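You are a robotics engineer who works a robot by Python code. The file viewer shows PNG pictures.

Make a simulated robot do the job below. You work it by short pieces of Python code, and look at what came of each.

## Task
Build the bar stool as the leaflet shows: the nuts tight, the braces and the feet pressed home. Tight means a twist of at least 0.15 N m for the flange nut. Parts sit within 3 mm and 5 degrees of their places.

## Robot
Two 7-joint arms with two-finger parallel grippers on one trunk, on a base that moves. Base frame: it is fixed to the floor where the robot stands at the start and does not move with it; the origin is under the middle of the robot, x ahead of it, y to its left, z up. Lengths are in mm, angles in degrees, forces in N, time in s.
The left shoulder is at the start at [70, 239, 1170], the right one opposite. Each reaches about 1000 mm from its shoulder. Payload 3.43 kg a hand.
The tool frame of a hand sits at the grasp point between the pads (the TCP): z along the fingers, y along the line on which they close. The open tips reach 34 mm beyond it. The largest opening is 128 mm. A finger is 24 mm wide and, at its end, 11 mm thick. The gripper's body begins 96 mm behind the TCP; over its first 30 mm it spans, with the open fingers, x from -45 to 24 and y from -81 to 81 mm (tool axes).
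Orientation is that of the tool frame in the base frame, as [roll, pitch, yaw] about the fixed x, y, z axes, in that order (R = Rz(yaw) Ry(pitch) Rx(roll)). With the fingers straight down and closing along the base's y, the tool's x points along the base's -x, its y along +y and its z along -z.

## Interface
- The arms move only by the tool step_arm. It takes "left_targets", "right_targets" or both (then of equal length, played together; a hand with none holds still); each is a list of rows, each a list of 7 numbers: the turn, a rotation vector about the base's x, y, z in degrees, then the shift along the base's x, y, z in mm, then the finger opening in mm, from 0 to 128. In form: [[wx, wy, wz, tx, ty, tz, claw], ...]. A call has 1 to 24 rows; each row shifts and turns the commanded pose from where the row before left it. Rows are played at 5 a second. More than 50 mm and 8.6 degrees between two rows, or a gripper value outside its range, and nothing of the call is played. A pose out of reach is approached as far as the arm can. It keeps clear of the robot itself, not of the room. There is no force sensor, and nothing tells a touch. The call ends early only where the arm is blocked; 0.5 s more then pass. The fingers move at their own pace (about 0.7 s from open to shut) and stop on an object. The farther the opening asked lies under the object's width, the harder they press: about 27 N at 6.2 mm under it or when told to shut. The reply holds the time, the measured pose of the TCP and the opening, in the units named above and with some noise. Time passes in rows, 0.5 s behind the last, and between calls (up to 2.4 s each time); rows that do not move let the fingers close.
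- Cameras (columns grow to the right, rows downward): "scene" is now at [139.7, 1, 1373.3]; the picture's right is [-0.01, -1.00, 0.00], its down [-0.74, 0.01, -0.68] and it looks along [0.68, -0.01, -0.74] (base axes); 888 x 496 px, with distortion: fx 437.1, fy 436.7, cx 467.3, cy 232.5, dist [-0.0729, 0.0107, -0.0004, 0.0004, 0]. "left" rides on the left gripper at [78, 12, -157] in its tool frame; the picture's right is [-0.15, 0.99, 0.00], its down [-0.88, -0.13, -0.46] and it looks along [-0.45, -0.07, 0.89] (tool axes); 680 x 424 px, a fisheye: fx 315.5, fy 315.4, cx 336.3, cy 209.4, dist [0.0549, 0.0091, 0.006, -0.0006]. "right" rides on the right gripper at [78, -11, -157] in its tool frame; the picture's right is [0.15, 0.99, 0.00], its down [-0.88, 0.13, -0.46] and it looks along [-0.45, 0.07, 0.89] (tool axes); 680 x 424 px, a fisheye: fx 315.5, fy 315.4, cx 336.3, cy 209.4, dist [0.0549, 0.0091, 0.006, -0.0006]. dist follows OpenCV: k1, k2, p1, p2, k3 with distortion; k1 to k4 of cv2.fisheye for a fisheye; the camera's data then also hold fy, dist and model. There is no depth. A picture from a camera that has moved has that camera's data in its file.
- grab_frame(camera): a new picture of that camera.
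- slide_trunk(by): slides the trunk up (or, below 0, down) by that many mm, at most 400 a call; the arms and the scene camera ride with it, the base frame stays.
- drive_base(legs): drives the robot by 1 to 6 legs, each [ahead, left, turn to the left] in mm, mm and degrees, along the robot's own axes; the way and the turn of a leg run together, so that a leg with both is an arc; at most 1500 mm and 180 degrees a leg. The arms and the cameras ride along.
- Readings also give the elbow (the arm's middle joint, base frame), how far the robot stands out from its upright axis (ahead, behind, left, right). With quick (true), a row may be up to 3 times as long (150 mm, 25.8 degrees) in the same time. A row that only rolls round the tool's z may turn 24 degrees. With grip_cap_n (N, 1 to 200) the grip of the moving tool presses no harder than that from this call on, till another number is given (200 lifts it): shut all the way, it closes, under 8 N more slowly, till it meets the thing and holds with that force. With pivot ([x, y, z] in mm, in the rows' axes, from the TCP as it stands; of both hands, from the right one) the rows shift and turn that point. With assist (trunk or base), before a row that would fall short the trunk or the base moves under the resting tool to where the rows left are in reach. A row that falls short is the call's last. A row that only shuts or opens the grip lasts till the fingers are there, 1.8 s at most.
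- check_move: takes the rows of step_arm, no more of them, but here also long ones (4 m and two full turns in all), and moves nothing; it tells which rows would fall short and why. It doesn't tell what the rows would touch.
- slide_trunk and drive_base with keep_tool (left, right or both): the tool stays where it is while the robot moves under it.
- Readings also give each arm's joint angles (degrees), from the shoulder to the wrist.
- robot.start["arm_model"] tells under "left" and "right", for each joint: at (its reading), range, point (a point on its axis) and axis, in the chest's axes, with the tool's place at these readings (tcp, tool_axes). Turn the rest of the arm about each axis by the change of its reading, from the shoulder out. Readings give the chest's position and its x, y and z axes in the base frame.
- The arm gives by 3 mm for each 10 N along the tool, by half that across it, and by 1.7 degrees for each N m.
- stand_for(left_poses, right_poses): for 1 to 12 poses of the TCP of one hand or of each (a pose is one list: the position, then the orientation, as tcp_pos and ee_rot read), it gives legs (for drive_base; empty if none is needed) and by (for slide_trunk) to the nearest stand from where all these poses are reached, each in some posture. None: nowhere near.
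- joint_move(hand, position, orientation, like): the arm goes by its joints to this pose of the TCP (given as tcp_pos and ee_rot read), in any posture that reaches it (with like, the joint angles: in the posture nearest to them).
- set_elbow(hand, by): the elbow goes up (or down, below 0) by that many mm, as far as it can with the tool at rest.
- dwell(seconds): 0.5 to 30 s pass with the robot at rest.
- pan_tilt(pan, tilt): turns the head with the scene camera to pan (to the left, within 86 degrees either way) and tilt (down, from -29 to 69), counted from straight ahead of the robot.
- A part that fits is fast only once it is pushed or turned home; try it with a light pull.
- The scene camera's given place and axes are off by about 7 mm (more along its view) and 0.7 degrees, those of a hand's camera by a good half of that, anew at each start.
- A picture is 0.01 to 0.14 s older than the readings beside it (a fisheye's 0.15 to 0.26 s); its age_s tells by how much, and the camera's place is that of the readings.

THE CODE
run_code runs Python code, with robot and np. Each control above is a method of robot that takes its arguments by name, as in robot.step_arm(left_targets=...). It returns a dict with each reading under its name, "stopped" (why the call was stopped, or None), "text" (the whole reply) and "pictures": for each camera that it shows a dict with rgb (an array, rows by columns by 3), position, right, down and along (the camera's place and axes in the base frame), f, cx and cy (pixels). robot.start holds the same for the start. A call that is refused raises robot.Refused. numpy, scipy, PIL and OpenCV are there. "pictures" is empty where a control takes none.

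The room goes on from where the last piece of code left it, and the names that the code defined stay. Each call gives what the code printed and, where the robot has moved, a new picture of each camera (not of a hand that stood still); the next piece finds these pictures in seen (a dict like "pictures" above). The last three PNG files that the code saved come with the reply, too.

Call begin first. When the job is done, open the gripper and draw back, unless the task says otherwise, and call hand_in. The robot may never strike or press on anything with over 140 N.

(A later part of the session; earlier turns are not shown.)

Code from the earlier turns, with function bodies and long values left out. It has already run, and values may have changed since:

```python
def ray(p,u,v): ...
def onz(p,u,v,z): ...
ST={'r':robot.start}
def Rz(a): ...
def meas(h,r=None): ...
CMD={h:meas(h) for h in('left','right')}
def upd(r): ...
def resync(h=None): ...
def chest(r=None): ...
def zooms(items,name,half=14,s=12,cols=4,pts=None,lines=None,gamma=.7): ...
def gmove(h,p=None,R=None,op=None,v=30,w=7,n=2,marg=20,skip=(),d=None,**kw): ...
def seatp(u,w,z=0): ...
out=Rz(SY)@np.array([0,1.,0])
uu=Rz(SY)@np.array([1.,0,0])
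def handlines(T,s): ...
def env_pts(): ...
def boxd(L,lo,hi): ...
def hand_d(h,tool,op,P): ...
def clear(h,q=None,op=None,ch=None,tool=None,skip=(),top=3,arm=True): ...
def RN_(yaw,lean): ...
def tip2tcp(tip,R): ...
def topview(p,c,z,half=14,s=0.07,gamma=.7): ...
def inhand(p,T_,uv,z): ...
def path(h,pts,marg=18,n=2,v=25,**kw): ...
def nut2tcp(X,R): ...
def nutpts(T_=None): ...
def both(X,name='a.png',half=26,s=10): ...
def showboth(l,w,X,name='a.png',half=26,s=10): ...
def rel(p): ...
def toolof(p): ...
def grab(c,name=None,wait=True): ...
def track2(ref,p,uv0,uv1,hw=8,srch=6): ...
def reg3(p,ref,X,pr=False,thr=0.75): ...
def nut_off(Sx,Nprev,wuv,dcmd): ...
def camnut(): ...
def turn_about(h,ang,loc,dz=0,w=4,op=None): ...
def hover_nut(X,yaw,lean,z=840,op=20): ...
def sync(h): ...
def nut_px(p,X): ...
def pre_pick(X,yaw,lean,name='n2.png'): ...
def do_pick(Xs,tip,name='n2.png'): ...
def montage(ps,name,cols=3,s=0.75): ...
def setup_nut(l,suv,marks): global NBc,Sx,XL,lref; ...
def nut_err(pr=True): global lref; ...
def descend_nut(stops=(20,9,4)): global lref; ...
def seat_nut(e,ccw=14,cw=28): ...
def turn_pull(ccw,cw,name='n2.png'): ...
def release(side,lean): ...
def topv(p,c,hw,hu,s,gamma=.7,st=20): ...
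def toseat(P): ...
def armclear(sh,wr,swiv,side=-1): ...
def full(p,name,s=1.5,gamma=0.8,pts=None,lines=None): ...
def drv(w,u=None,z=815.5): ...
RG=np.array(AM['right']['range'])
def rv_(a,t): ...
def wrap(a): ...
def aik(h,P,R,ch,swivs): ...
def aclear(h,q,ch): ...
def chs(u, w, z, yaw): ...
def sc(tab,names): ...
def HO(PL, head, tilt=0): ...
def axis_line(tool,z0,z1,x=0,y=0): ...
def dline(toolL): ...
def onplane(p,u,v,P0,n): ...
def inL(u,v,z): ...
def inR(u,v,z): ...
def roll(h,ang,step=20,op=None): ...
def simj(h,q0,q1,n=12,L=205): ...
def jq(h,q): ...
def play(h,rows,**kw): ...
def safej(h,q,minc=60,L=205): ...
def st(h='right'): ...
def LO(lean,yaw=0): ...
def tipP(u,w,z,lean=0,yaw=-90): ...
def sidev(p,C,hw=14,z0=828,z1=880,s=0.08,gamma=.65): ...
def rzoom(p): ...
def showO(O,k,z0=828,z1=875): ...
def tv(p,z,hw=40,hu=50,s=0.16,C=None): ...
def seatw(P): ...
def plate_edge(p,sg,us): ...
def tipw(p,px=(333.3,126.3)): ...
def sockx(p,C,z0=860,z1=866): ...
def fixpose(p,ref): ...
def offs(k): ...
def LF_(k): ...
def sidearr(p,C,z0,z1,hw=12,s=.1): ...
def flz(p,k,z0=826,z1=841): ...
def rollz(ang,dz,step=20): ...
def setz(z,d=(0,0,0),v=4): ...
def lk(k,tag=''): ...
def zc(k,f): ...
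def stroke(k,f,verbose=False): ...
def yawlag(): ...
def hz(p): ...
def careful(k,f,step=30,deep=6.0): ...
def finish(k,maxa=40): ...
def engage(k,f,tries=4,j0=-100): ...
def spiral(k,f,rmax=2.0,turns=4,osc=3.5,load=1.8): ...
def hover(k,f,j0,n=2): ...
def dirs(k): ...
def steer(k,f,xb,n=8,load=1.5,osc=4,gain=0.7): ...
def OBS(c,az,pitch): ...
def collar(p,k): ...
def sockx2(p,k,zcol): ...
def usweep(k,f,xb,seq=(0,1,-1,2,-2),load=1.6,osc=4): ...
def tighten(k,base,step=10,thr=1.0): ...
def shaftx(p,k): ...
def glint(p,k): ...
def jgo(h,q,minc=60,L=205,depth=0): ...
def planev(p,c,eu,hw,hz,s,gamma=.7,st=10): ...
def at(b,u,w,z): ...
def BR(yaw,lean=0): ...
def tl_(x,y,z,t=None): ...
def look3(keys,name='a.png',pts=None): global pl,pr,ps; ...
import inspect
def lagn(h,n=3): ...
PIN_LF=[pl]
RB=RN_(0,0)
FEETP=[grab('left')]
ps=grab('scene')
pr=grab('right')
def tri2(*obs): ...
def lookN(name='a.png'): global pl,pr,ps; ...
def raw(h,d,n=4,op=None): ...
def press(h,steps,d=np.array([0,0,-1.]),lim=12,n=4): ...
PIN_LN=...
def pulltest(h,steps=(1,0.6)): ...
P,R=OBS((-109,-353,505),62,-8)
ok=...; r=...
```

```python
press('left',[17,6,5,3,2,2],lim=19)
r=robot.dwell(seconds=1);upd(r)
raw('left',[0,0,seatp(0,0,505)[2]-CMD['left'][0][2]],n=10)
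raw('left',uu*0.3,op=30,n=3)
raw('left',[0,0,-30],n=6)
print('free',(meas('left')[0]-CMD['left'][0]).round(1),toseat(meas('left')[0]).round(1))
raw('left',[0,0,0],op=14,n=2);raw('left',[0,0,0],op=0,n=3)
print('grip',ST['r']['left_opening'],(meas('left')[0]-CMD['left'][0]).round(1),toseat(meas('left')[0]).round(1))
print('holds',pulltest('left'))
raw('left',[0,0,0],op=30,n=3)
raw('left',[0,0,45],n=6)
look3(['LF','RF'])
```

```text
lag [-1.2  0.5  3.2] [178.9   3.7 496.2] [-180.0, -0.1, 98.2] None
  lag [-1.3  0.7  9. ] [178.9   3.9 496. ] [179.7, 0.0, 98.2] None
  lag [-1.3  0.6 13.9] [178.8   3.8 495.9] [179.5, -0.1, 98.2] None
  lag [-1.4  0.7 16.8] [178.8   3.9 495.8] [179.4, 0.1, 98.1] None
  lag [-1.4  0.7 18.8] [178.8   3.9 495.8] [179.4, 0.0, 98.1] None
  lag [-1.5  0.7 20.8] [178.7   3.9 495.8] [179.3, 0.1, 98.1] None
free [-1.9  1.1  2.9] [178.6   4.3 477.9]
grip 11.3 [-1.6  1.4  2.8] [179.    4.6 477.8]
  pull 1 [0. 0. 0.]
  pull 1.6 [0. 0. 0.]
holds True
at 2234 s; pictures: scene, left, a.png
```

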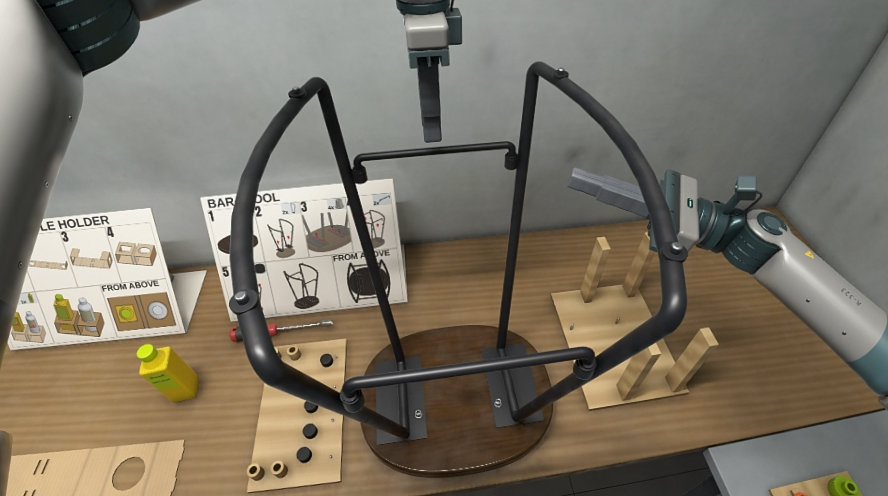

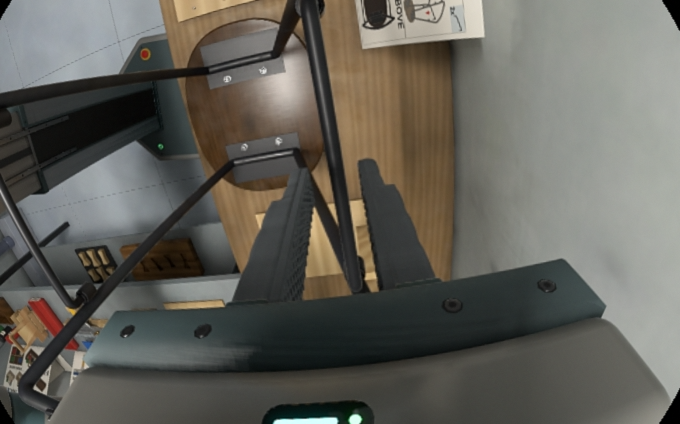

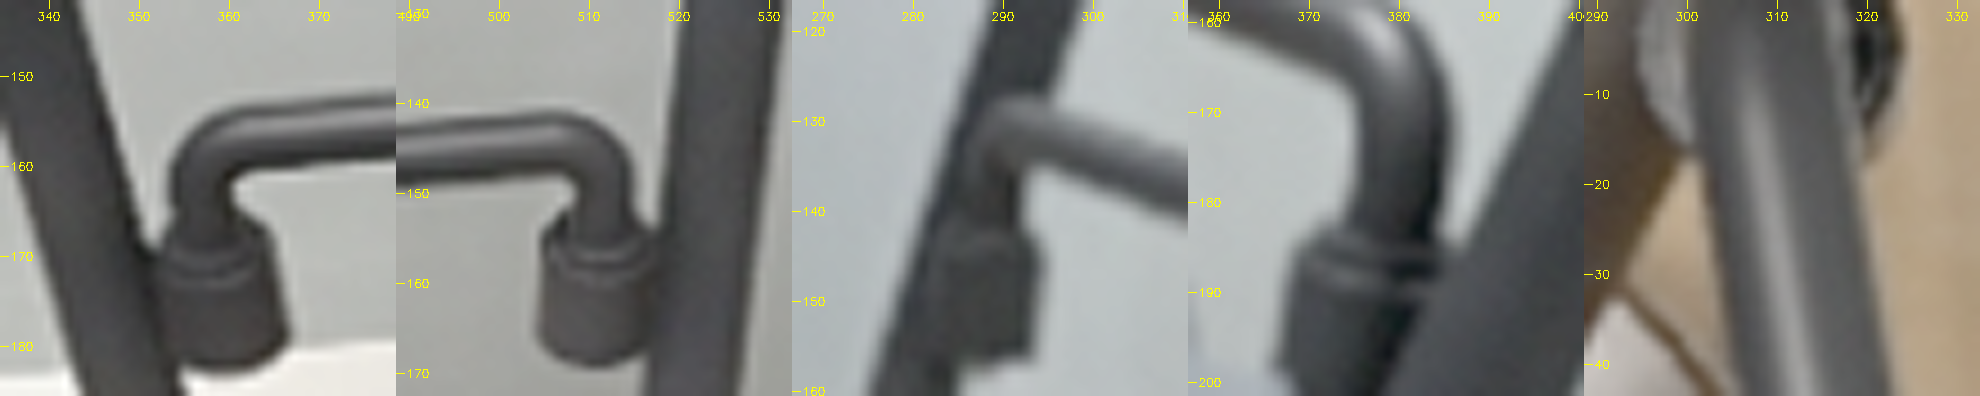

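```python
PINS={'LF':seatp(160,173,583),'RF':seatp(160,-173,583),'LN':seatp(-160,173,583),'RN':seatp(-160,-173,583)}
for p in PIN_LF+PIN_LN: print(toseat(np.array(p['position'])).round(1))
zooms([(p,PINS['LF']) for p in PIN_LF]+[(p,PINS['LN']) for p in PIN_LN],'a.png',half=55,s=5,cols=3,gamma=.6,pts=[PINS['LF'],PINS['LN']])
zooms([(pr,PINS['RF']),(pr,PINS['LF']),(pr,PINS['LN']),(ps,PINS['LF']),(ps,PINS['RF']),(ps,PINS['LN']),(ps,PINS['RN'])],'b.png',half=22,s=11,cols=4,gamma=.6,pts=list(PINS.values()))
```

```text
[187.1 170.2 657.7]
[188.9 169.3 646. ]
[190.7 170.  662.1]
[188.7 125.2 661. ]
[-169.3  172.9  660.7]
[-173.4  170.6  647. ]
at 2234 s; pictures: a.png, b.png
```

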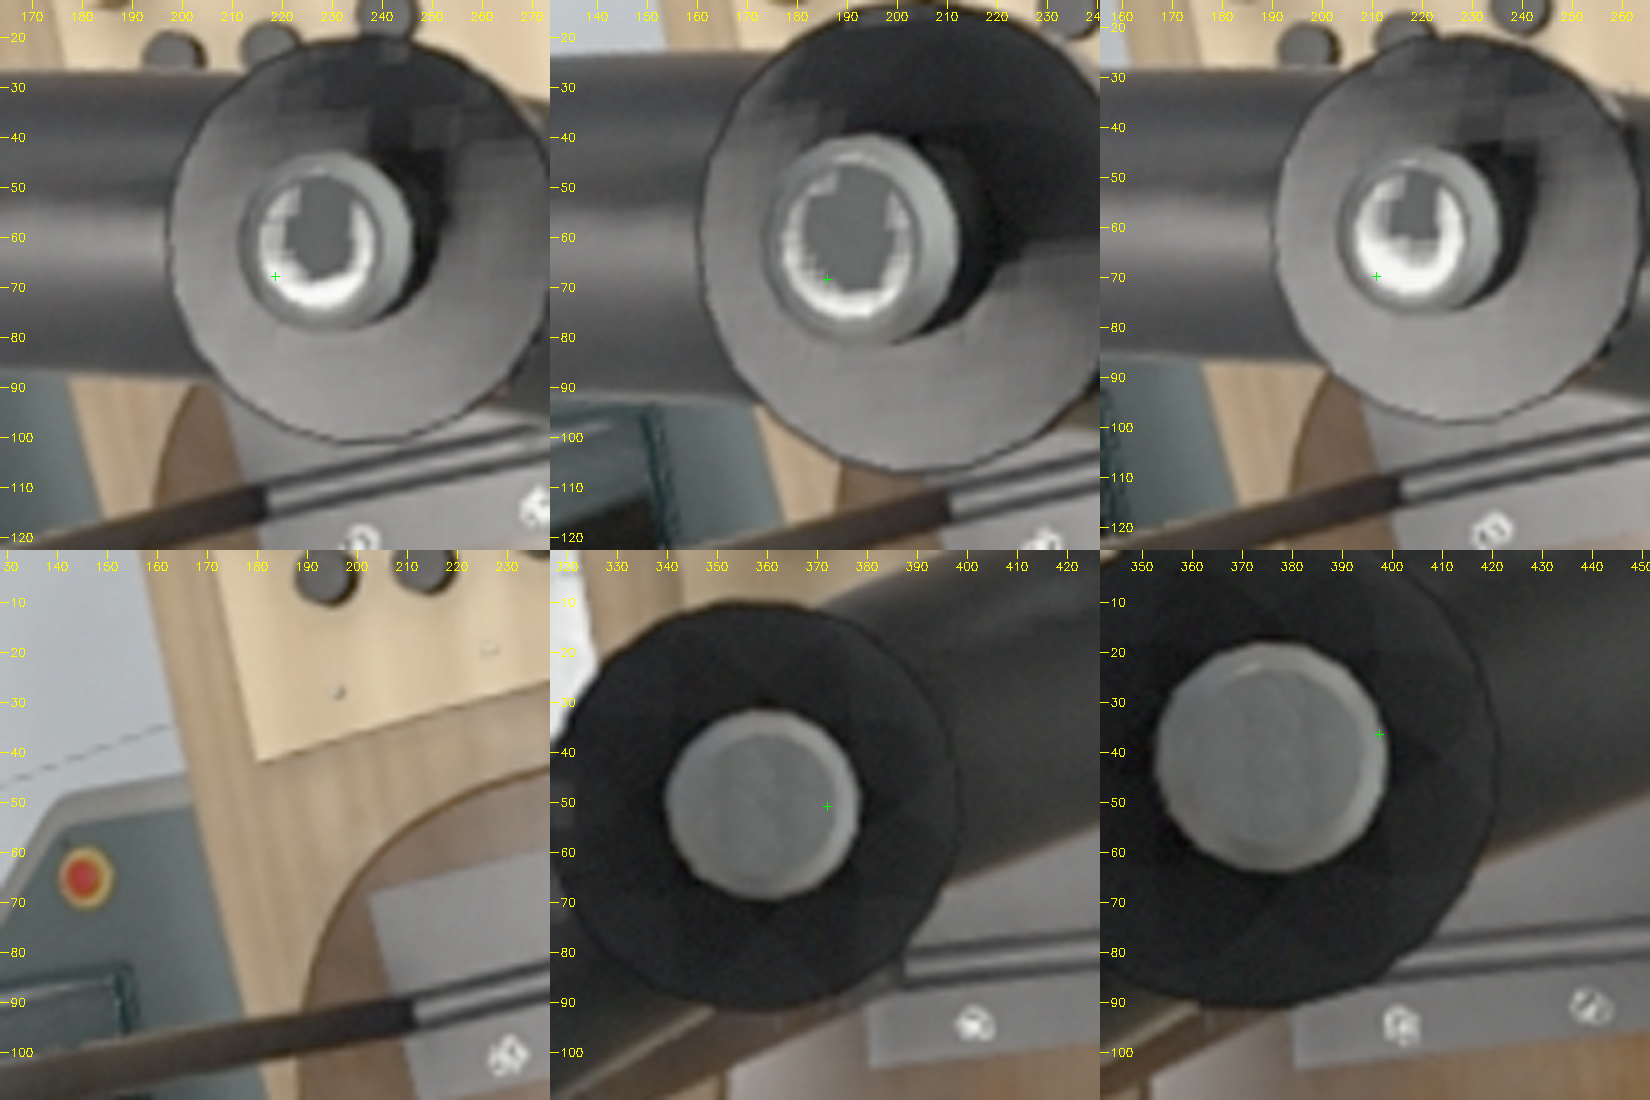

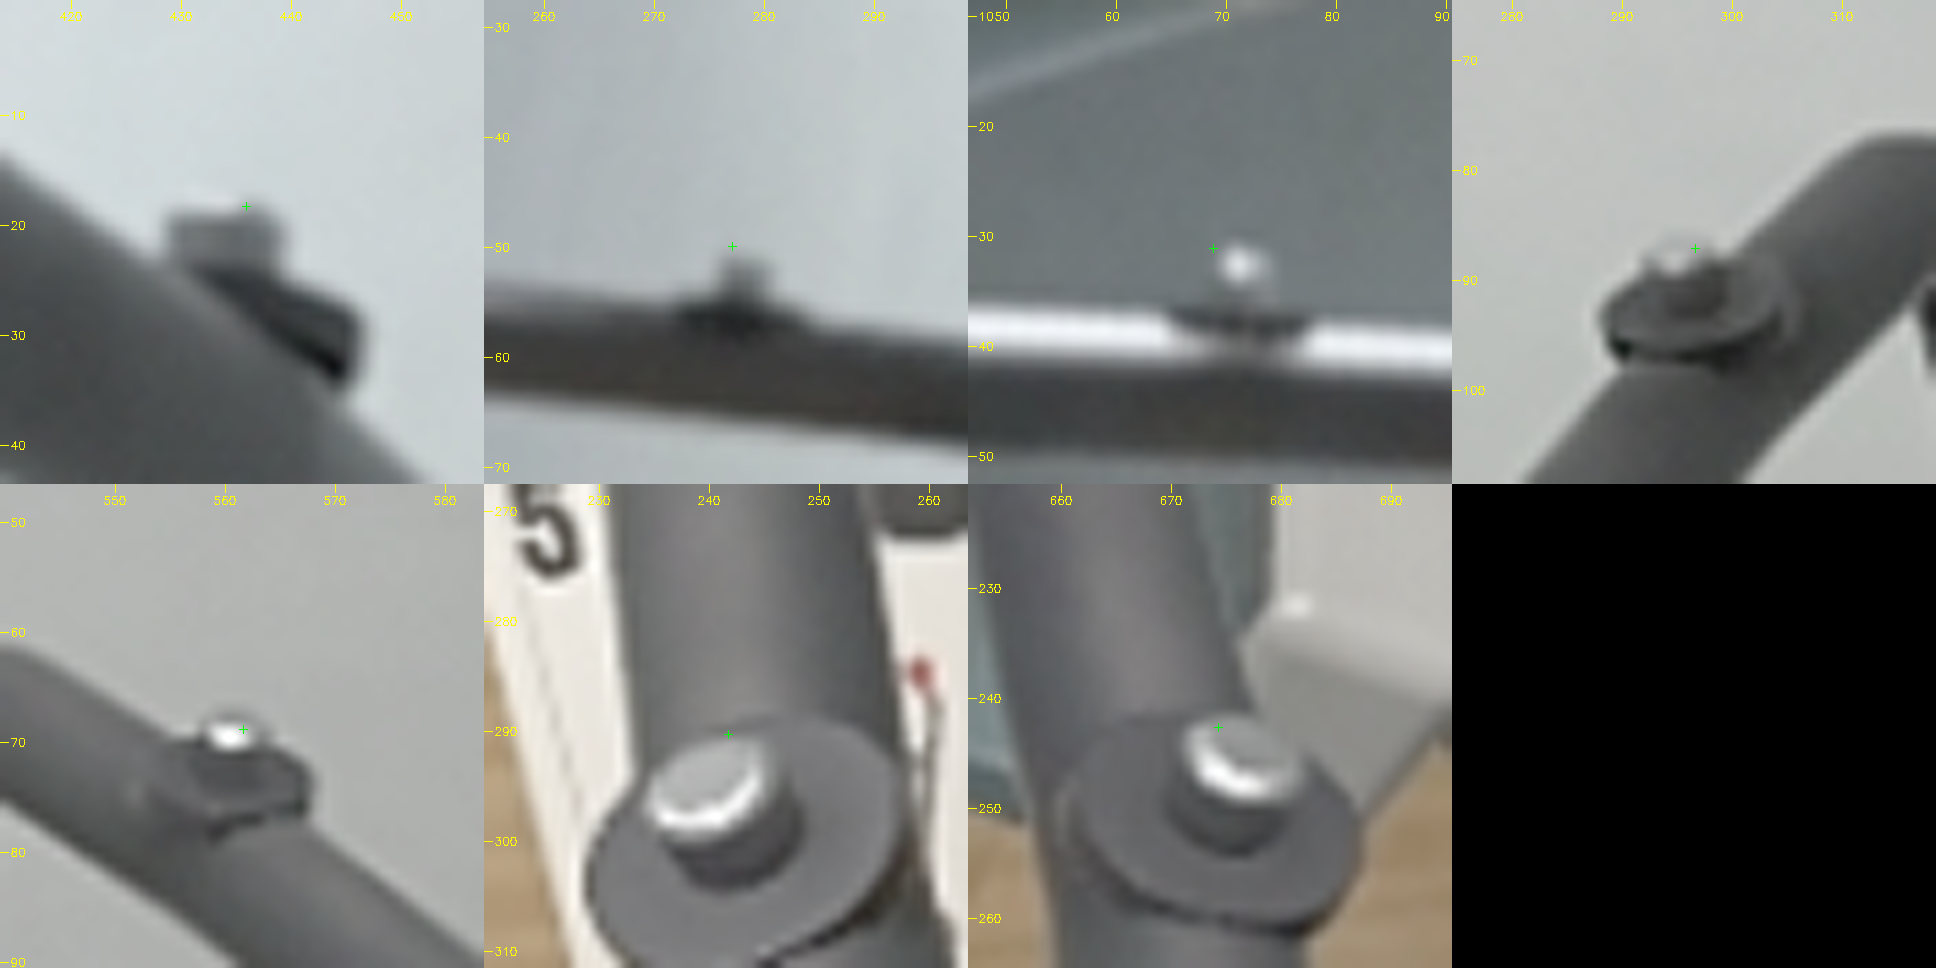

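```python
LFt=tri2((PIN_LF[0],227,61),(PIN_LF[1],190.5,60.5),(PIN_LF[2],217.3,60.5),(ps,295.5,88),(pr,278.3,51))
LNt=tri2((PIN_LN[0],358.5,50.5),(PIN_LN[1],375,41.5),(ps,240,294.5),(pr,71.8,31.5))
print(toseat(LFt).round(1),toseat(LNt).round(1))
for p,uv in zip(PIN_LF[:3],[(227,61),(190.5,60.5),(217.3,60.5)]): print(toseat(onz(p,*uv,LFt[2])).round(1))
for p,uv in zip(PIN_LN,[(358.5,50.5),(375,41.5)]): print(toseat(onz(p,*uv,LNt[2])).round(1))
print(RG, toseat(chest()[0]))
def best(h,P,R,ch,sw=range(-10,85,5),op=30):
    o=[]
    for s,q,m in aik(h,P,R,ch,sw):
        if q[1]<-12: continue
        c=clear(h,q=q,op=op,ch=ch,top=6)
        c=[x for x in c if x[1][0] not in('finger','held')]
        o.append((round(m),s,c[0][0] if c else 999,q.round().astype(int).tolist()))
    o=[x for x in o if x[2]>40];o.sort(reverse=True)
    return o[:1]
def chb(x,y,yaw,z=1460): return np.array([x,y,z])+Rz(yaw)@[7,0,0],Rz(yaw)
for k in PINS:
    for base in [(150,0,0),(30,0,0),(150,0,-20),(150,-100,0),(150,-100,-20),(100,-150,0)]:
        o=[(yw,best('left',PINS[k]+[0,0,60],BR(yw),chb(*base))) for yw in (0,-45,-90)]
        print(k,base,[(y,b[0][:3]) for y,b in o if b])
```

```text
[161.7 174.6 581.6] [-161.5  173.9  581.7]
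[161.9 174.1 581.6]
[160.8 174.4 581.6]
[161.7 174.9 581.6]
[-163.   173.5  581.7]
[-164.3  172.5  581.7]
[[ -66.  170.]
 [ -23.  147.]
 [-147.  147.]
 [   2.  144.]
 [-164.  164.]
 [-115.  115.]
 [-172.  172.]] [-507.15528386   52.22062601  630.9       ]
LF (150, 0, 0) [(0, (25, 25, 156)), (-45, (25, 25, 156)), (-90, (25, 25, 156))]
LF (30, 0, 0) [(0, (19, 35, 168)), (-45, (19, 35, 168)), (-90, (19, 35, 168))]
LF (150, 0, -20) [(0, (22, 15, 86)), (-45, (22, 15, 86)), (-90, (22, 15, 86))]
LF (150, -100, 0) [(0, (22, 20, 120)), (-45, (22, 20, 120)), (-90, (22, 20, 120))]
LF (150, -100, -20) [(0, (23, 20, 70)), (-45, (23, 20, 70)), (-90, (23, 20, 70))]
LF (100, -150, 0) [(0, (21, 25, 136)), (-45, (21, 25, 136)), (-90, (21, 25, 136))]
RF (150, 0, 0) []
RF (30, 0, 0) []
RF (150, 0, -20) [(0, (25, 35, 65)), (-45, (25, 35, 65)), (-90, (25, 35, 65))]
RF (150, -100, 0) [(0, (21, 35, 90)), (-45, (21, 35, 90)), (-90, (21, 35, 90))]
RF (150, -100, -20) [(0, (24, 30, 62)), (-45, (24, 30, 62)), (-90, (24, 30, 62))]
RF (100, -150, 0) [(0, (18, 45, 123)), (-45, (18, 45, 123)), (-90, (18, 45, 123))]
LN (150, 0, 0) [(0, (9, 35, 166)), (-45, (9, 35, 166)), (-90, (9, 35, 166))]
LN (30, 0, 0) [(0, (26, 25, 166)), (-45, (26, 25, 166)), (-90, (26, 25, 166))]
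LN (150, 0, -20) []
LN (150, -100, 0) [(0, (9, 35, 148)), (-45, (9, 35, 148)), (-90, (9, 35, 148))]
LN (150, -100, -20) [(0, (1, 30, 82)), (-45, (1, 30, 82)), (-90, (1, 30, 82))]
LN (100, -150, 0) [(0, (16, 25, 166)), (-45, (16, 25, 166)), (-90, (16, 25, 166))]
RN (150, 0, 0) [(0, (18, 30, 125)), (-45, (18, 30, 125)), (-90, (18, 30, 125))]
RN (30, 0, 0) [(0, (17, 20, 155)), (-45, (17, 20, 155)), (-90, (17, 20, 155))]
RN (150, 0, -20) [(0, (34, 35, 78)), (-45, (34, 35, 78)), (-90, (34, 35, 78))]
RN (150, -100, 0) [(0, (31, 30, 116)), (-45, (31, 30, 116)), (-90, (31, 30, 116))]
RN (150, -100, -20) [(0, (22, 40, 78)), (-45, (22, 40, 78)), (-90, (22, 40, 78))]
RN (100, -150, 0) [(0, (34, 35, 160)), (-45, (34, 35, 160)), (-90, (34, 35, 160))]
at 2234 s; pictures: none, as the robot has not moved
```

```python
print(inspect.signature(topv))
p=FEETP[2]
FT=[np.array([543,302.6,819]),np.array([588,303,819]),np.array([636.7,311.3,819]),np.array([739.8,301.9,819])]
zooms([(FEETP[1],F) for F in FT]+[(FEETP[2],F) for F in FT[:3]]+[(FEETP[0],FT[3])]+[(FEETP[3],F) for F in FT[:3]],'a.png',half=26,s=9,cols=4,gamma=.7,pts=FT)
full(FEETP[1],'b.png',pts=FT)
```

```text
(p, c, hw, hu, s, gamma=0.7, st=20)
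at 2234 s; pictures: a.png, b.png
```

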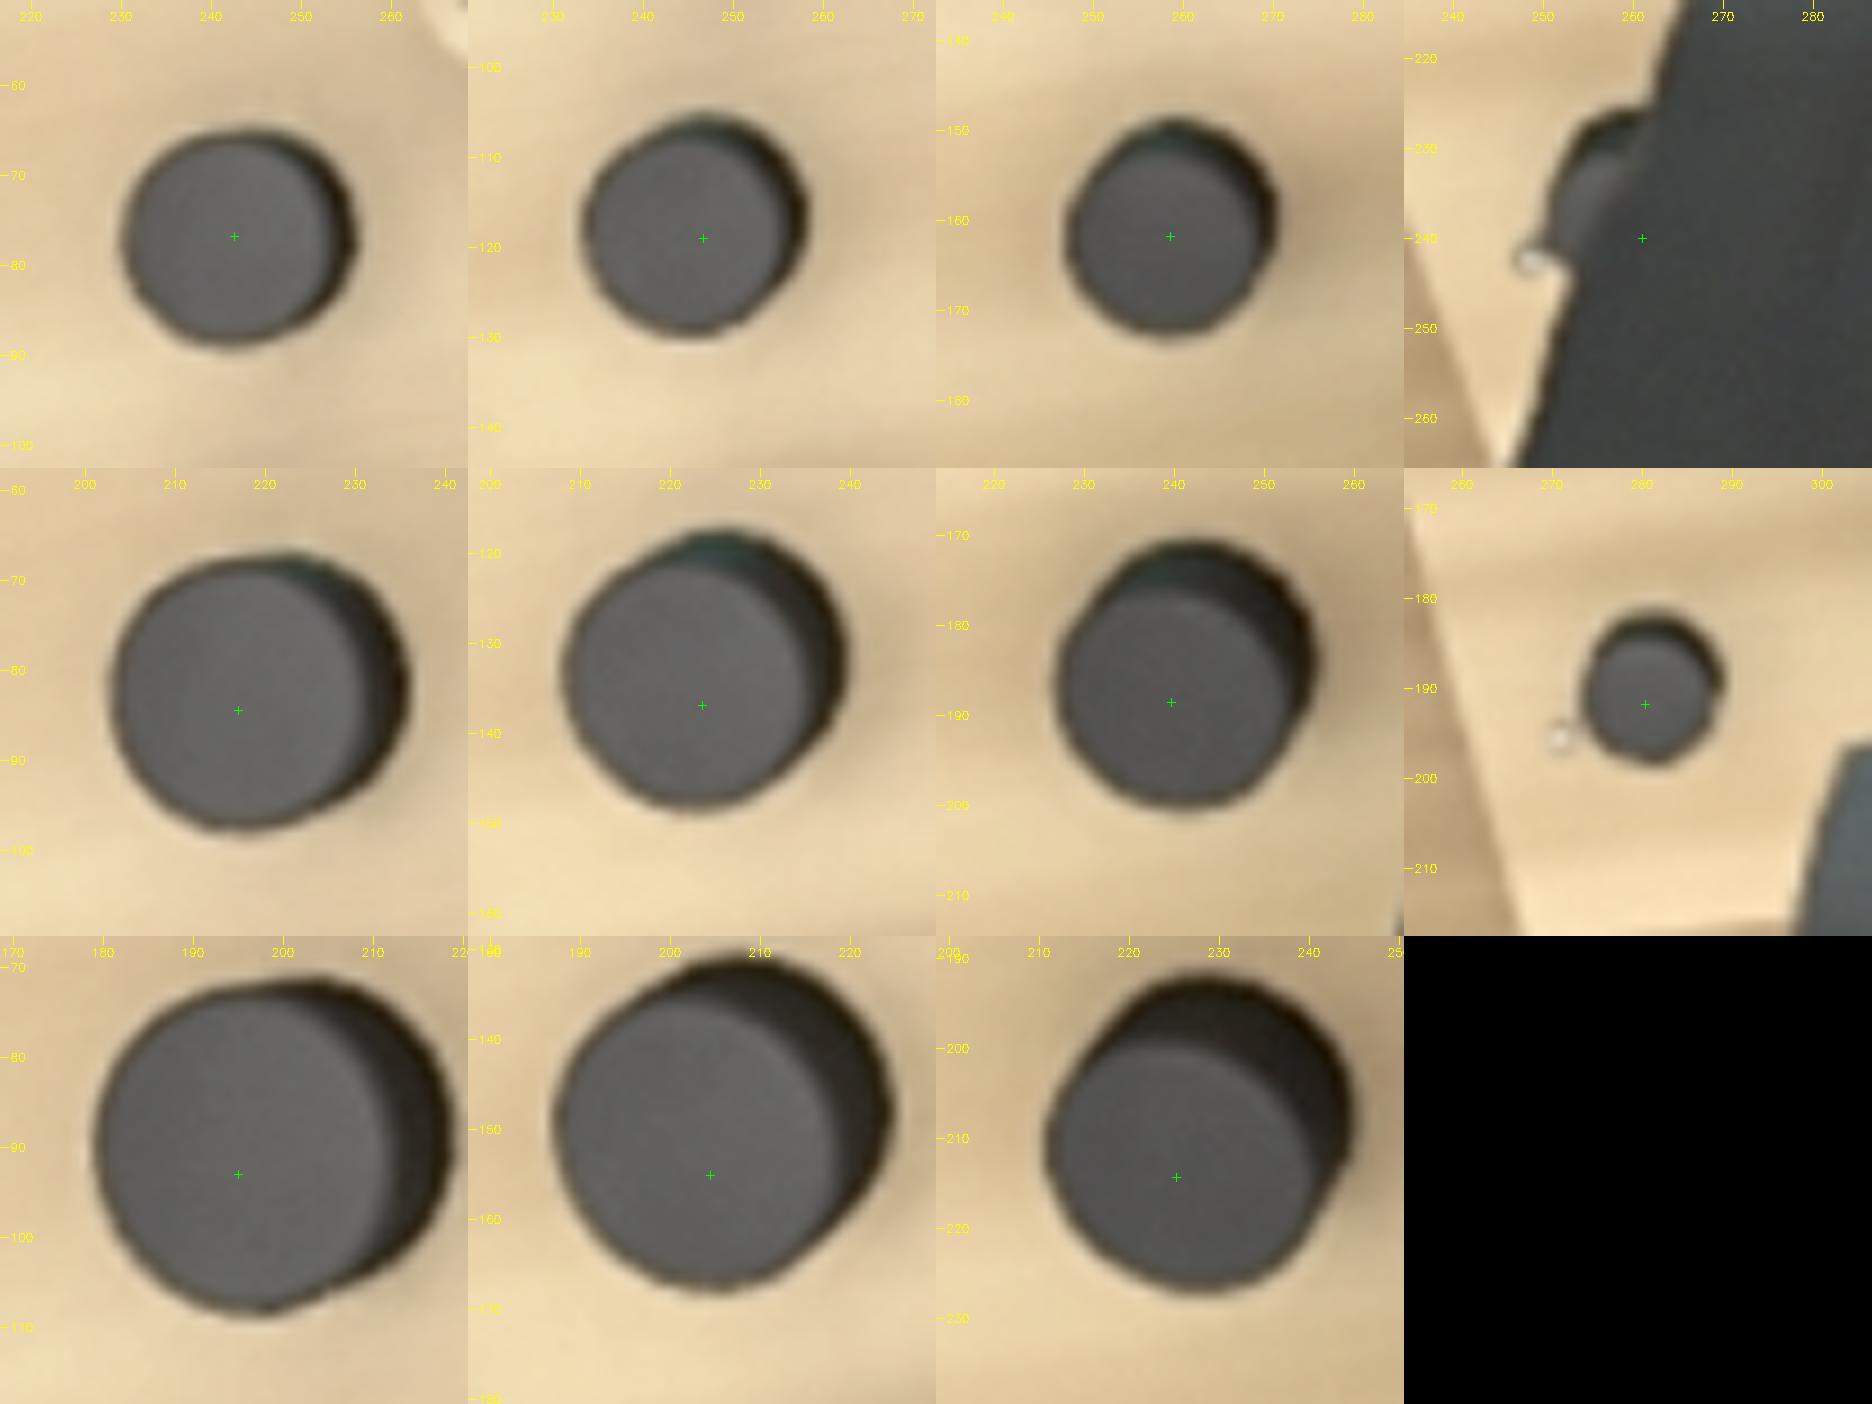

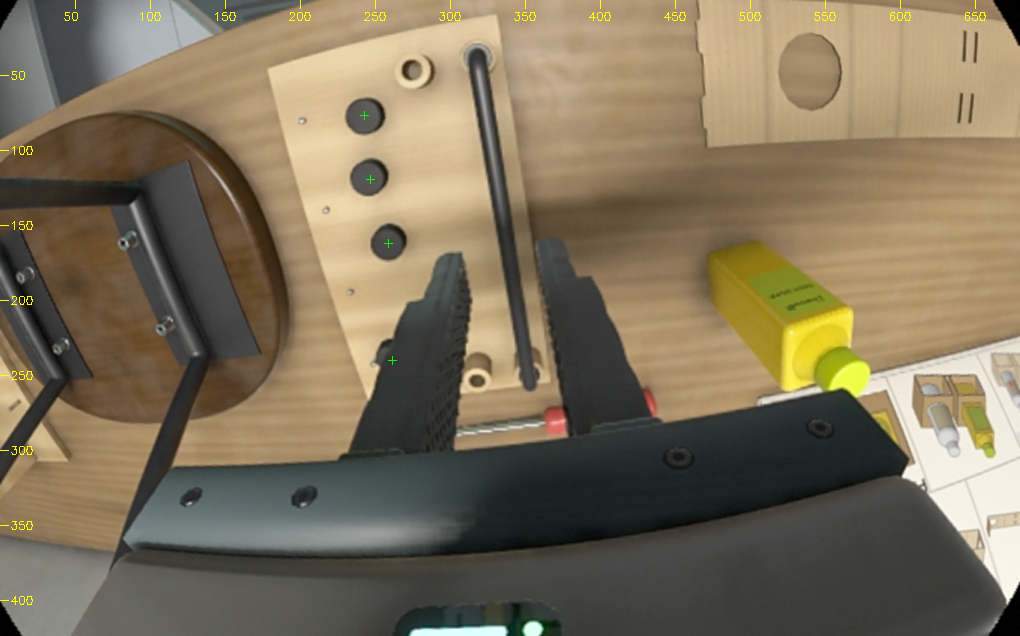

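```python
obsF=[[(241.7,77.3),(216.8,83),(195.2,90.7)],[(244.5,118.7),(221.7,134.7),(202.8,151.7)],[(257.7,162.5),(239.7,188.3),(225.7,213.2)]]
for i,o in enumerate(obsF):
    X=tri2(*[(FEETP[1+j],*o[j]) for j in range(3)]);print(X.round(1),[onz(FEETP[1+j],*o[j],819).round(1) for j in range(3)],toseat(X).round())
    FT[i]=np.mean([onz(FEETP[1+j],*o[j],819) for j in range(3)],0)
raw('left',[0,0,0],op=0,n=2)
TOTRAY=[(seatp(20,25,665),BR(-90)),(seatp(10,35,675),BR(0)),(seatp(-15,120,680),BR(0)),(seatp(-15,280,680),BR(0)),(seatp(10,340,660),BR(0)),(seatp(0,370,500),RB),(seatp(0,350,300),RB)]
ok=path('left',[(seatp(120,20,600),BR(-90))]+TOTRAY)
st('left')
```

```text
[542.9 298.6 808.6] [array([543.5, 301.6, 819. ]), array([541.8, 302.5, 819. ]), array([541.4, 303. , 819. ])] [-81. 294. -22.]
[589.3 296.6 806.1] [array([587.5, 300.6, 819. ]), array([586. , 301.6, 819. ]), array([585.4, 302.1, 819. ])] [-36. 285. -24.]
[641.  307.7 808.8] [array([637.6, 310.3, 819. ]), array([636.5, 311.4, 819. ]), array([635.7, 311.9, 819. ])] [ 17. 289. -22.]
[117.  21. 602.] elb [-24. 331. 812.] [(129, ('upper', 'frame1')), (135, ('finger', 'frame1'))]
[ 18.  28. 670.] elb [-52. 361. 862.] [(145, ('upper', 'frame1')), (169, ('finger', 'frame1'))]
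[  9.  35. 677.] elb [-114.  353.  935.] [(156, ('upper', 'frame1')), (166, ('finger', 'frame1'))]
[-16. 122. 682.] elb [-140.  439.  927.] [(100, ('finger', 'frame1')), (165, ('upper', 'frame1'))]
[-17. 281. 683.] elb [-195.  569.  869.] [(97, ('finger', 'frame1')), (168, ('upper', 'frame1'))]
[  8. 340. 661.] elb [-208.  597.  835.] [(129, ('finger', 'frame1')), (168, ('upper', 'frame1'))]
[ -0. 368. 502.] elb [-202.  639.  748.] [(92, ('body', 'frame1')), (136, ('finger', 'frame1'))]
[  1. 349. 300.] elb [-155.  626.  663.] [(84, ('wrist', 'frame1')), (93, ('fore', 'frame1'))]
J [ 104   65 -124  125   82  -69   68] elb [ 422  616 1494] tcp [616.0, 365.5, 1130.3] [179.8, 0.0, -171.7] ch 1462.5
at 2265 s; pictures: scene, left
```

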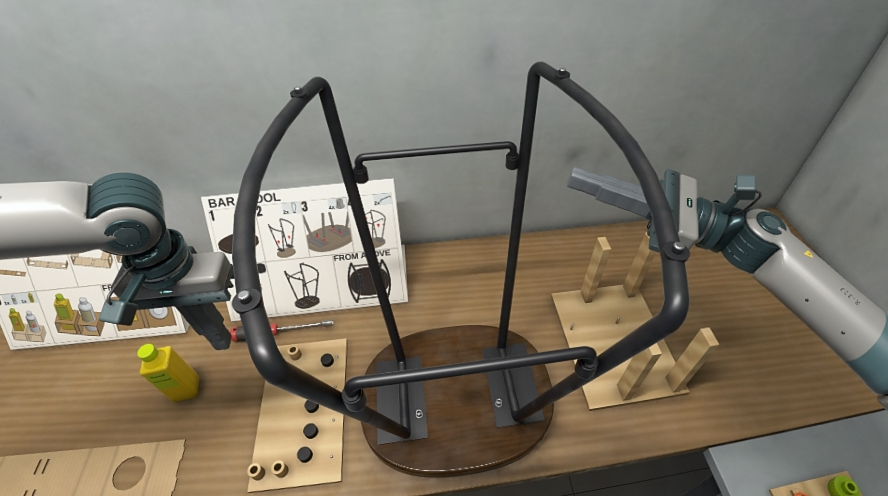

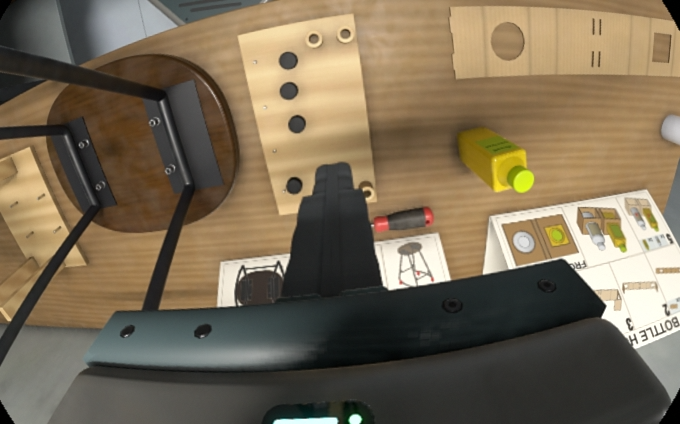

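```python
SK=('braces',)
F=FT[2]
r=gmove('left',F+out*50+uu*40+[0,0,100],RB,op=42,marg=15,skip=SK);pa=grab('left')
r=gmove('left',F+uu*40+[0,0,100],RB,op=42,marg=15,skip=SK)
r=gmove('left',F-out*20+uu*40+[0,0,100],RB,op=42,marg=15,skip=SK);pb=grab('left')
print(clear('left',skip=SK))
r=gmove('left',F+[0,0,60],RB,op=42,marg=15,skip=SK);pc=grab('left')
st('left');print(clear('left',skip=SK),meas('left')[0]-F)
zooms([(p,X) for X in FT[1:3] for p in (pa,pb,pc)],'a.png',half=30,s=10,cols=3,gamma=.7,pts=FT)
```

```text
[(82, ('body', 'frame1')), (108, ('wrist', 'frame1')), (113, ('finger', 'frame1'))]
J [  73   46 -124  102   63  -49   78] elb [ 516  530 1345] tcp [635.8, 310.5, 878.4] [179.9, 0.1, -171.7] ch 1455.5
[(119, ('body', 'frame1')), (144, ('finger', 'frame1')), (144, ('wrist', 'frame1'))] [-0.78713559 -0.67417438 59.4       ]
at 2274 s; pictures: scene, left, a.png
```

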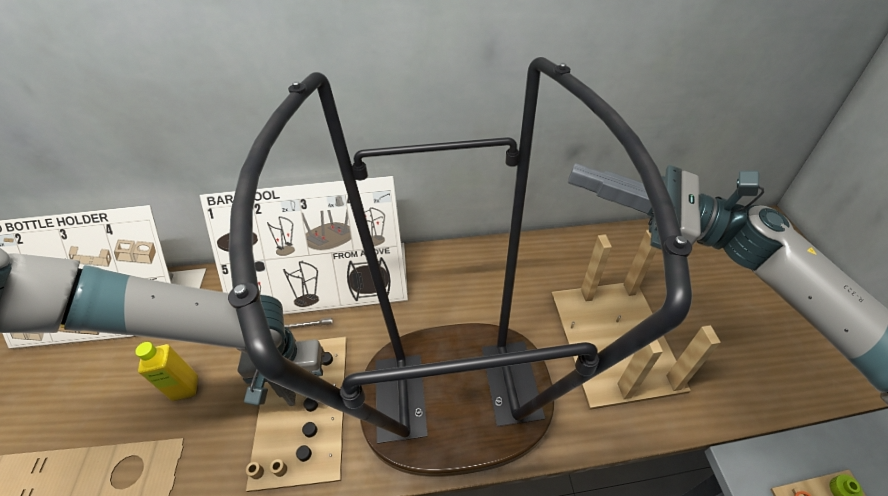

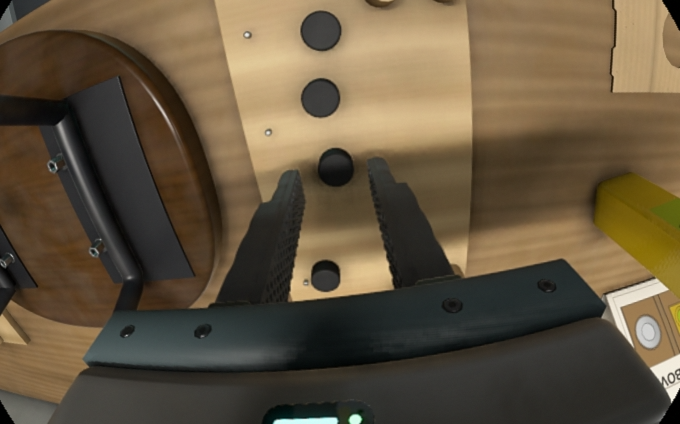

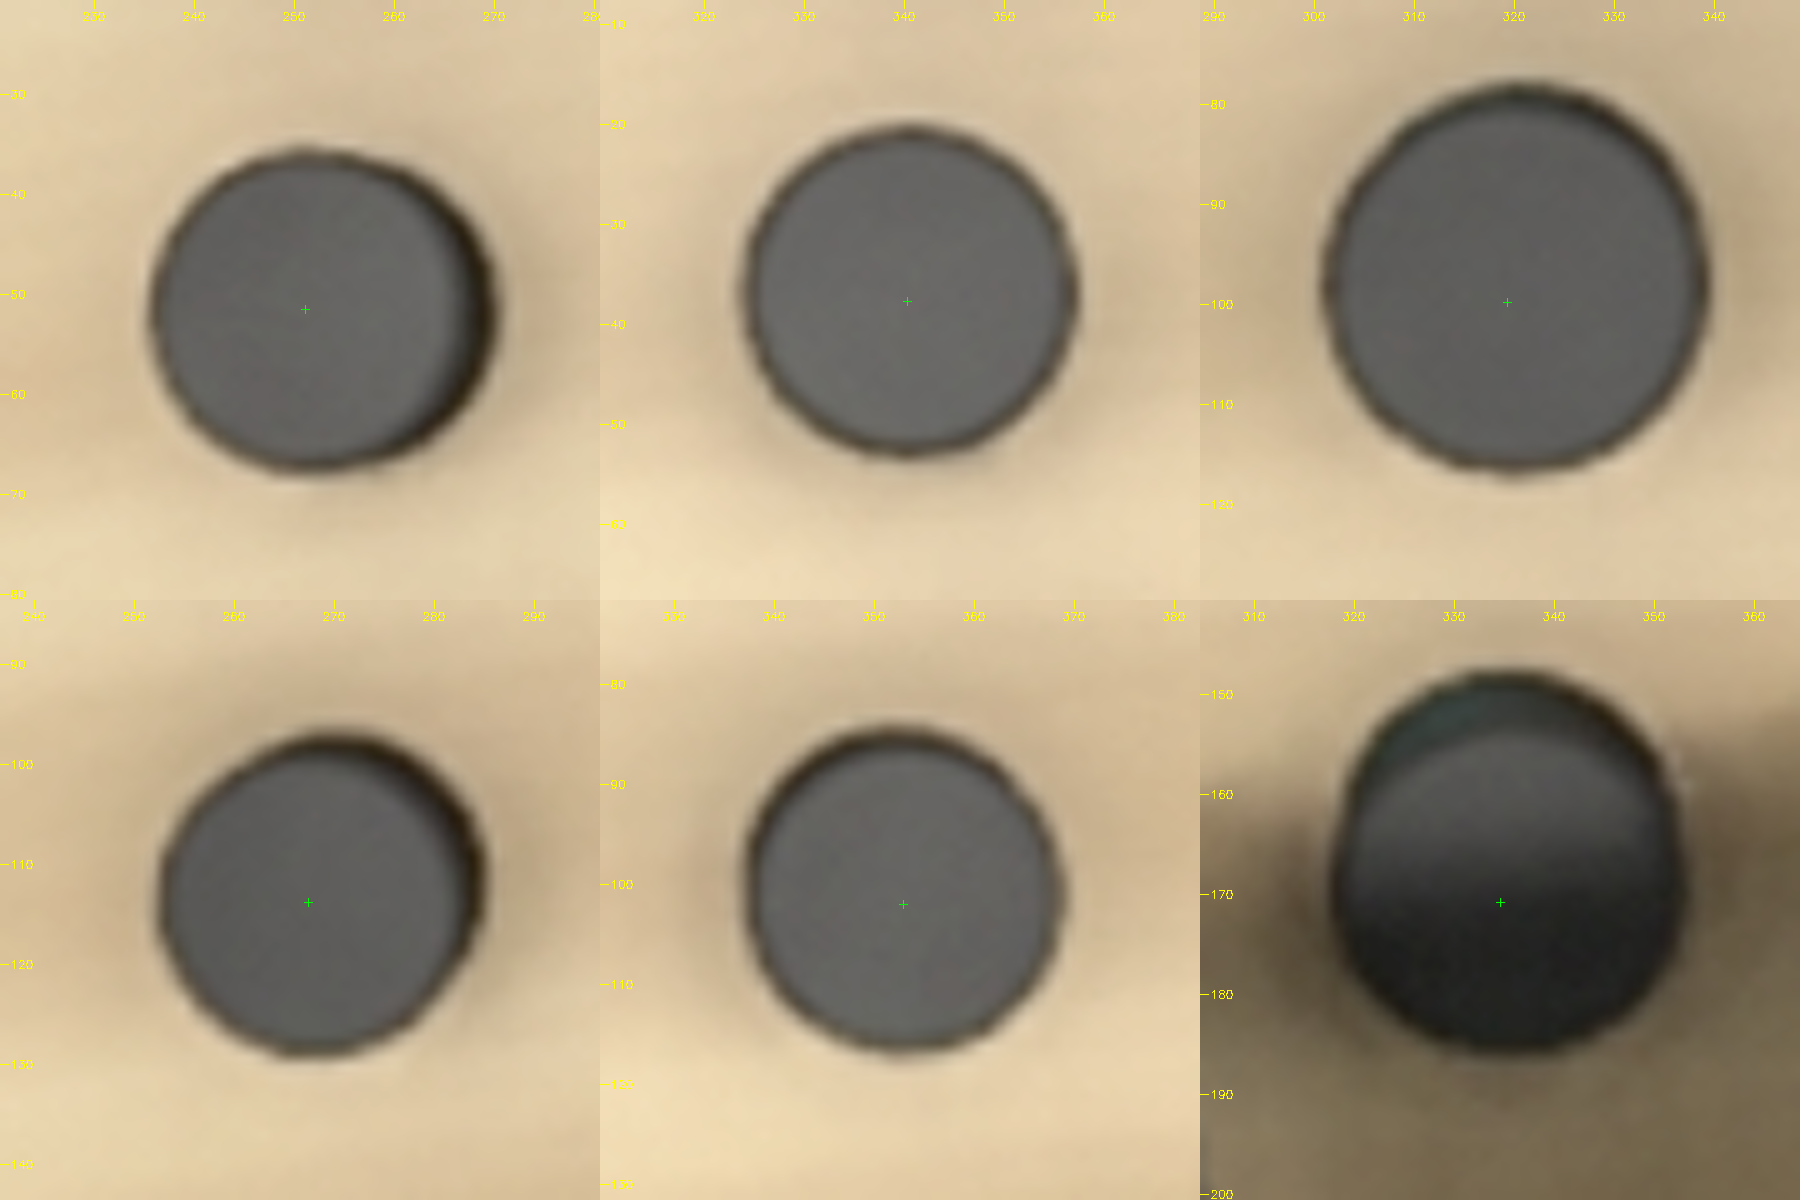

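```python
def goto(h,P,tol=0.8,tries=5,zt=None):
    P=np.array(P,float);errs=[]
    for i in range(tries):
        e=P-meas(h)[0]
        if np.linalg.norm(e[:2])<tol and abs(e[2])<(zt or tol): break
        errs.append(meas(h)[0]-CMD[h][0])
        d=P-np.mean(errs[-3:],0)-CMD[h][0]
        if np.linalg.norm(d)<0.6: d=e*0.9
        raw(h,d,n=max(3,int(np.linalg.norm(d)/4)))
    return meas(h)[0]-P
F=onz(pc,335.5,170,819);print(F)
raw('left',F+[0,0,32]-meas('left')[0],n=6)
print(goto('left',F+[0,0,23.5],zt=1.0))
pd=grab('left')
raw('left',[0,0,0],op=29,n=2);raw('left',[0,0,0],op=0,n=4)
print('grip',ST['r']['left_opening'],(meas('left')[0]-F).round(1));ZG=meas('left')[0][2]
pe=grab('left')
raw('left',[0,0,25],n=6)
pf=grab('left');print(ST['r']['left_opening'])
zooms([(p,(335,180)) for p in (pd,pe,pf)],'a.png',half=45,s=7,cols=3,gamma=.5,pts=[F])
```

```text
[635.98544025 311.83207144 819.        ]
[ 0.51455975  0.36792856 -0.5       ]
grip 25.0 [ 1.8  0.4 22.2]
25.0
at 2281 s; pictures: scene, left, a.png
```

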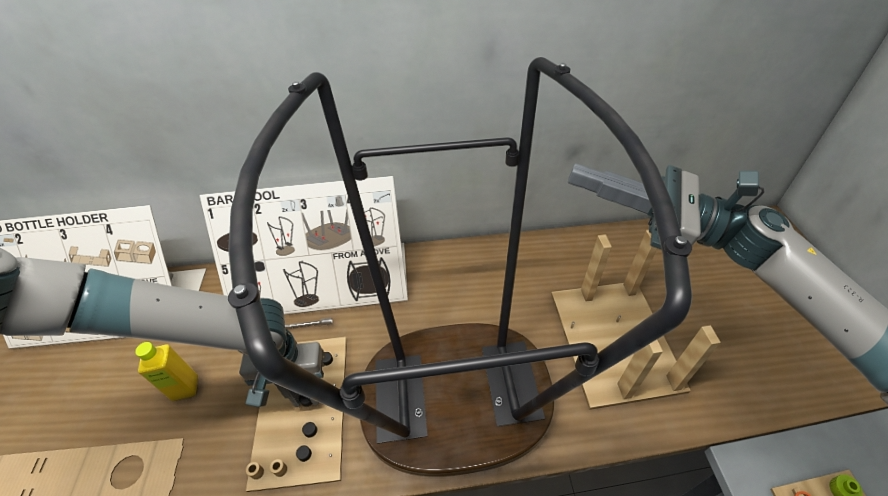

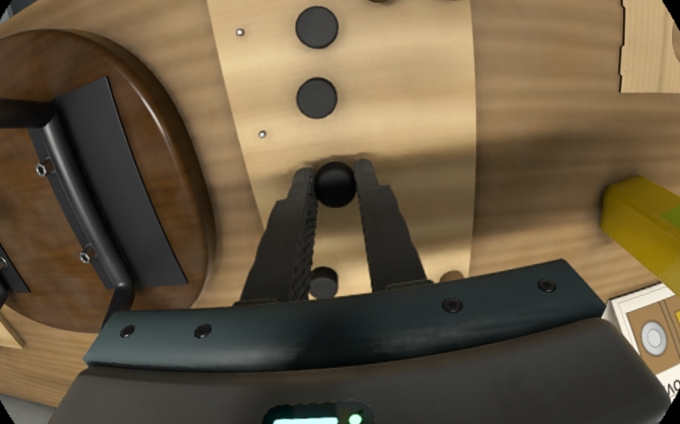

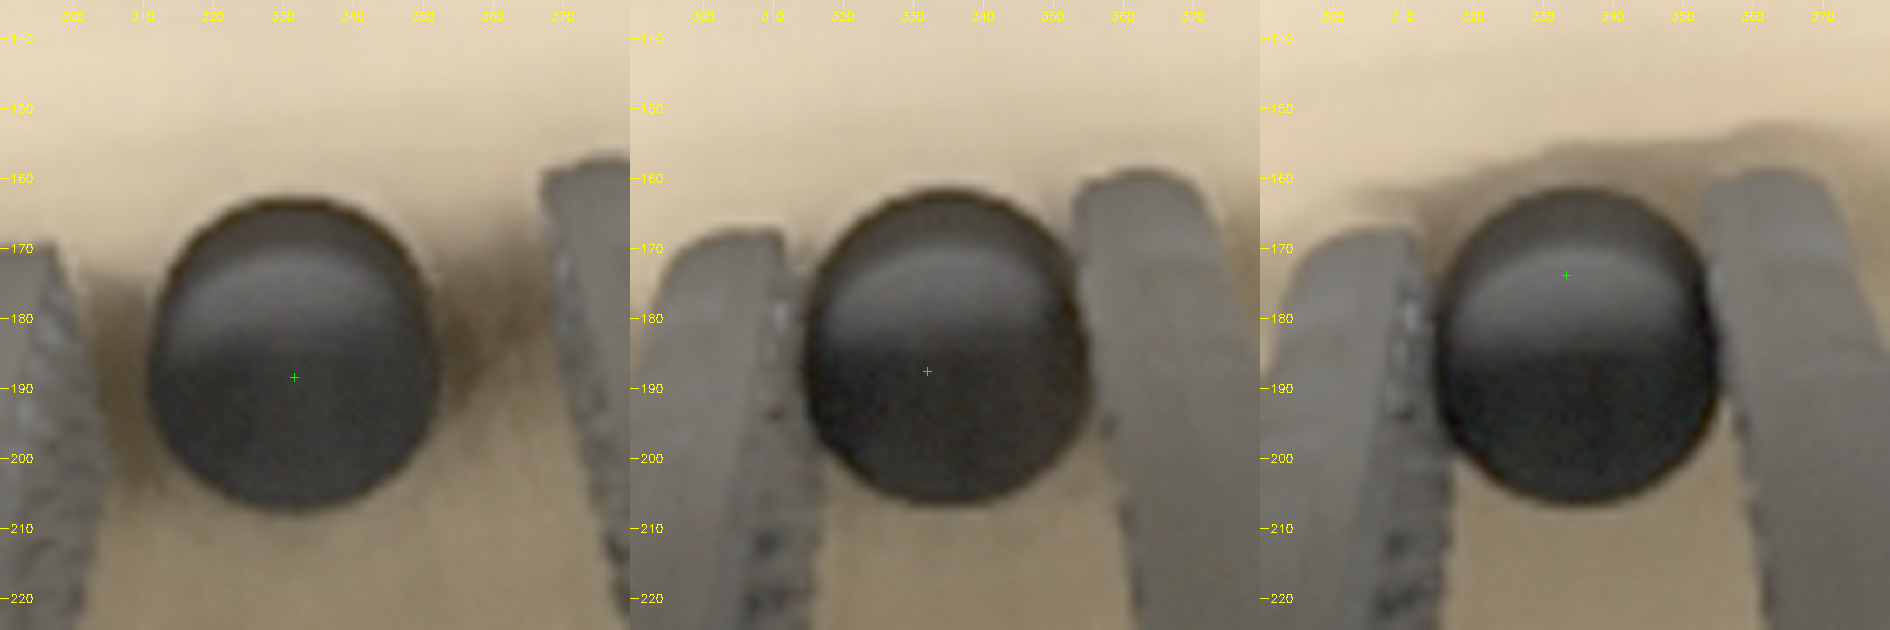

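```python
def camtool(p):
    # tool pose that belongs to a left-camera picture, from the present reading
    return meas('left')
def inhand(p,u,v,zt):
    P,R=meas('left');o=np.array(p['position']);d=ray(p,u,v);d=d[1] if isinstance(d,tuple) else d
    o=R.T@(o-P);d=R.T@d;return o+d*(zt-o[2])/d[2]
FH=inhand(pf,335.1,187.7,22.2);print(FH)
PINS['LF']=seatp(161.6,174.5,581.6);PINS['LN']=seatp(-162.5,173.5,581.6)
UP=[(seatp(0,330,150),RB),(seatp(0,355,300),RB),(seatp(0,370,500),RB),(seatp(10,340,660),RB)]
ok=path('left',UP,skip=SK)
st('left')
if ok:
    ok=path('left',[(seatp(120,260,675),RB),(PINS['LF']+[0,0,85],RB)],skip=SK)
st('left')
pl=grab('left');ps=grab('scene');pr=grab('right')
zooms([(pl,PINS['LF']),(ps,PINS['LF']+[0,0,25]),(pr,PINS['LF']+[0,0,25])],'a.png',half=45,s=7,cols=3,gamma=.5,pts=[PINS['LF']])
```

```text
[ 1.73561974  1.86393978 22.2       ]
[ -3. 328. 155.] elb [-108.  590.  586.] [(94, ('finger', 'braces')), (154, ('wrist', 'frame1'))]
[ -1. 353. 303.] elb [-162.  634.  652.] [(87, ('wrist', 'frame1')), (96, ('fore', 'frame1'))]
[ -2. 368. 503.] elb [-198.  647.  716.] [(93, ('body', 'frame1')), (125, ('finger', 'frame1'))]
[ 10. 338. 664.] elb [-174.  604.  797.] [(119, ('finger', 'frame1')), (166, ('upper', 'frame1'))]
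J [ 133   59 -102  110  119 -106   61] elb [ 406  592 1628] tcp [627.1, 356.1, 1494.7] [179.9, -0.1, -171.8] ch 1460.7
[122. 256. 679.] elb [-98. 504. 825.] [(80, ('finger', 'frame1')), (161, ('upper', 'frame1'))]
[164. 172. 668.] elb [-56. 425. 828.] [(60, ('finger', 'frame1')), (152, ('upper', 'frame1'))]
J [ 122   31 -102   78  116 -100   55] elb [ 548  432 1658] tcp [802.7, 214.0, 1498.8] [179.9, 0.2, -171.8] ch 1462.0
at 2304 s; pictures: scene, left, a.png
```

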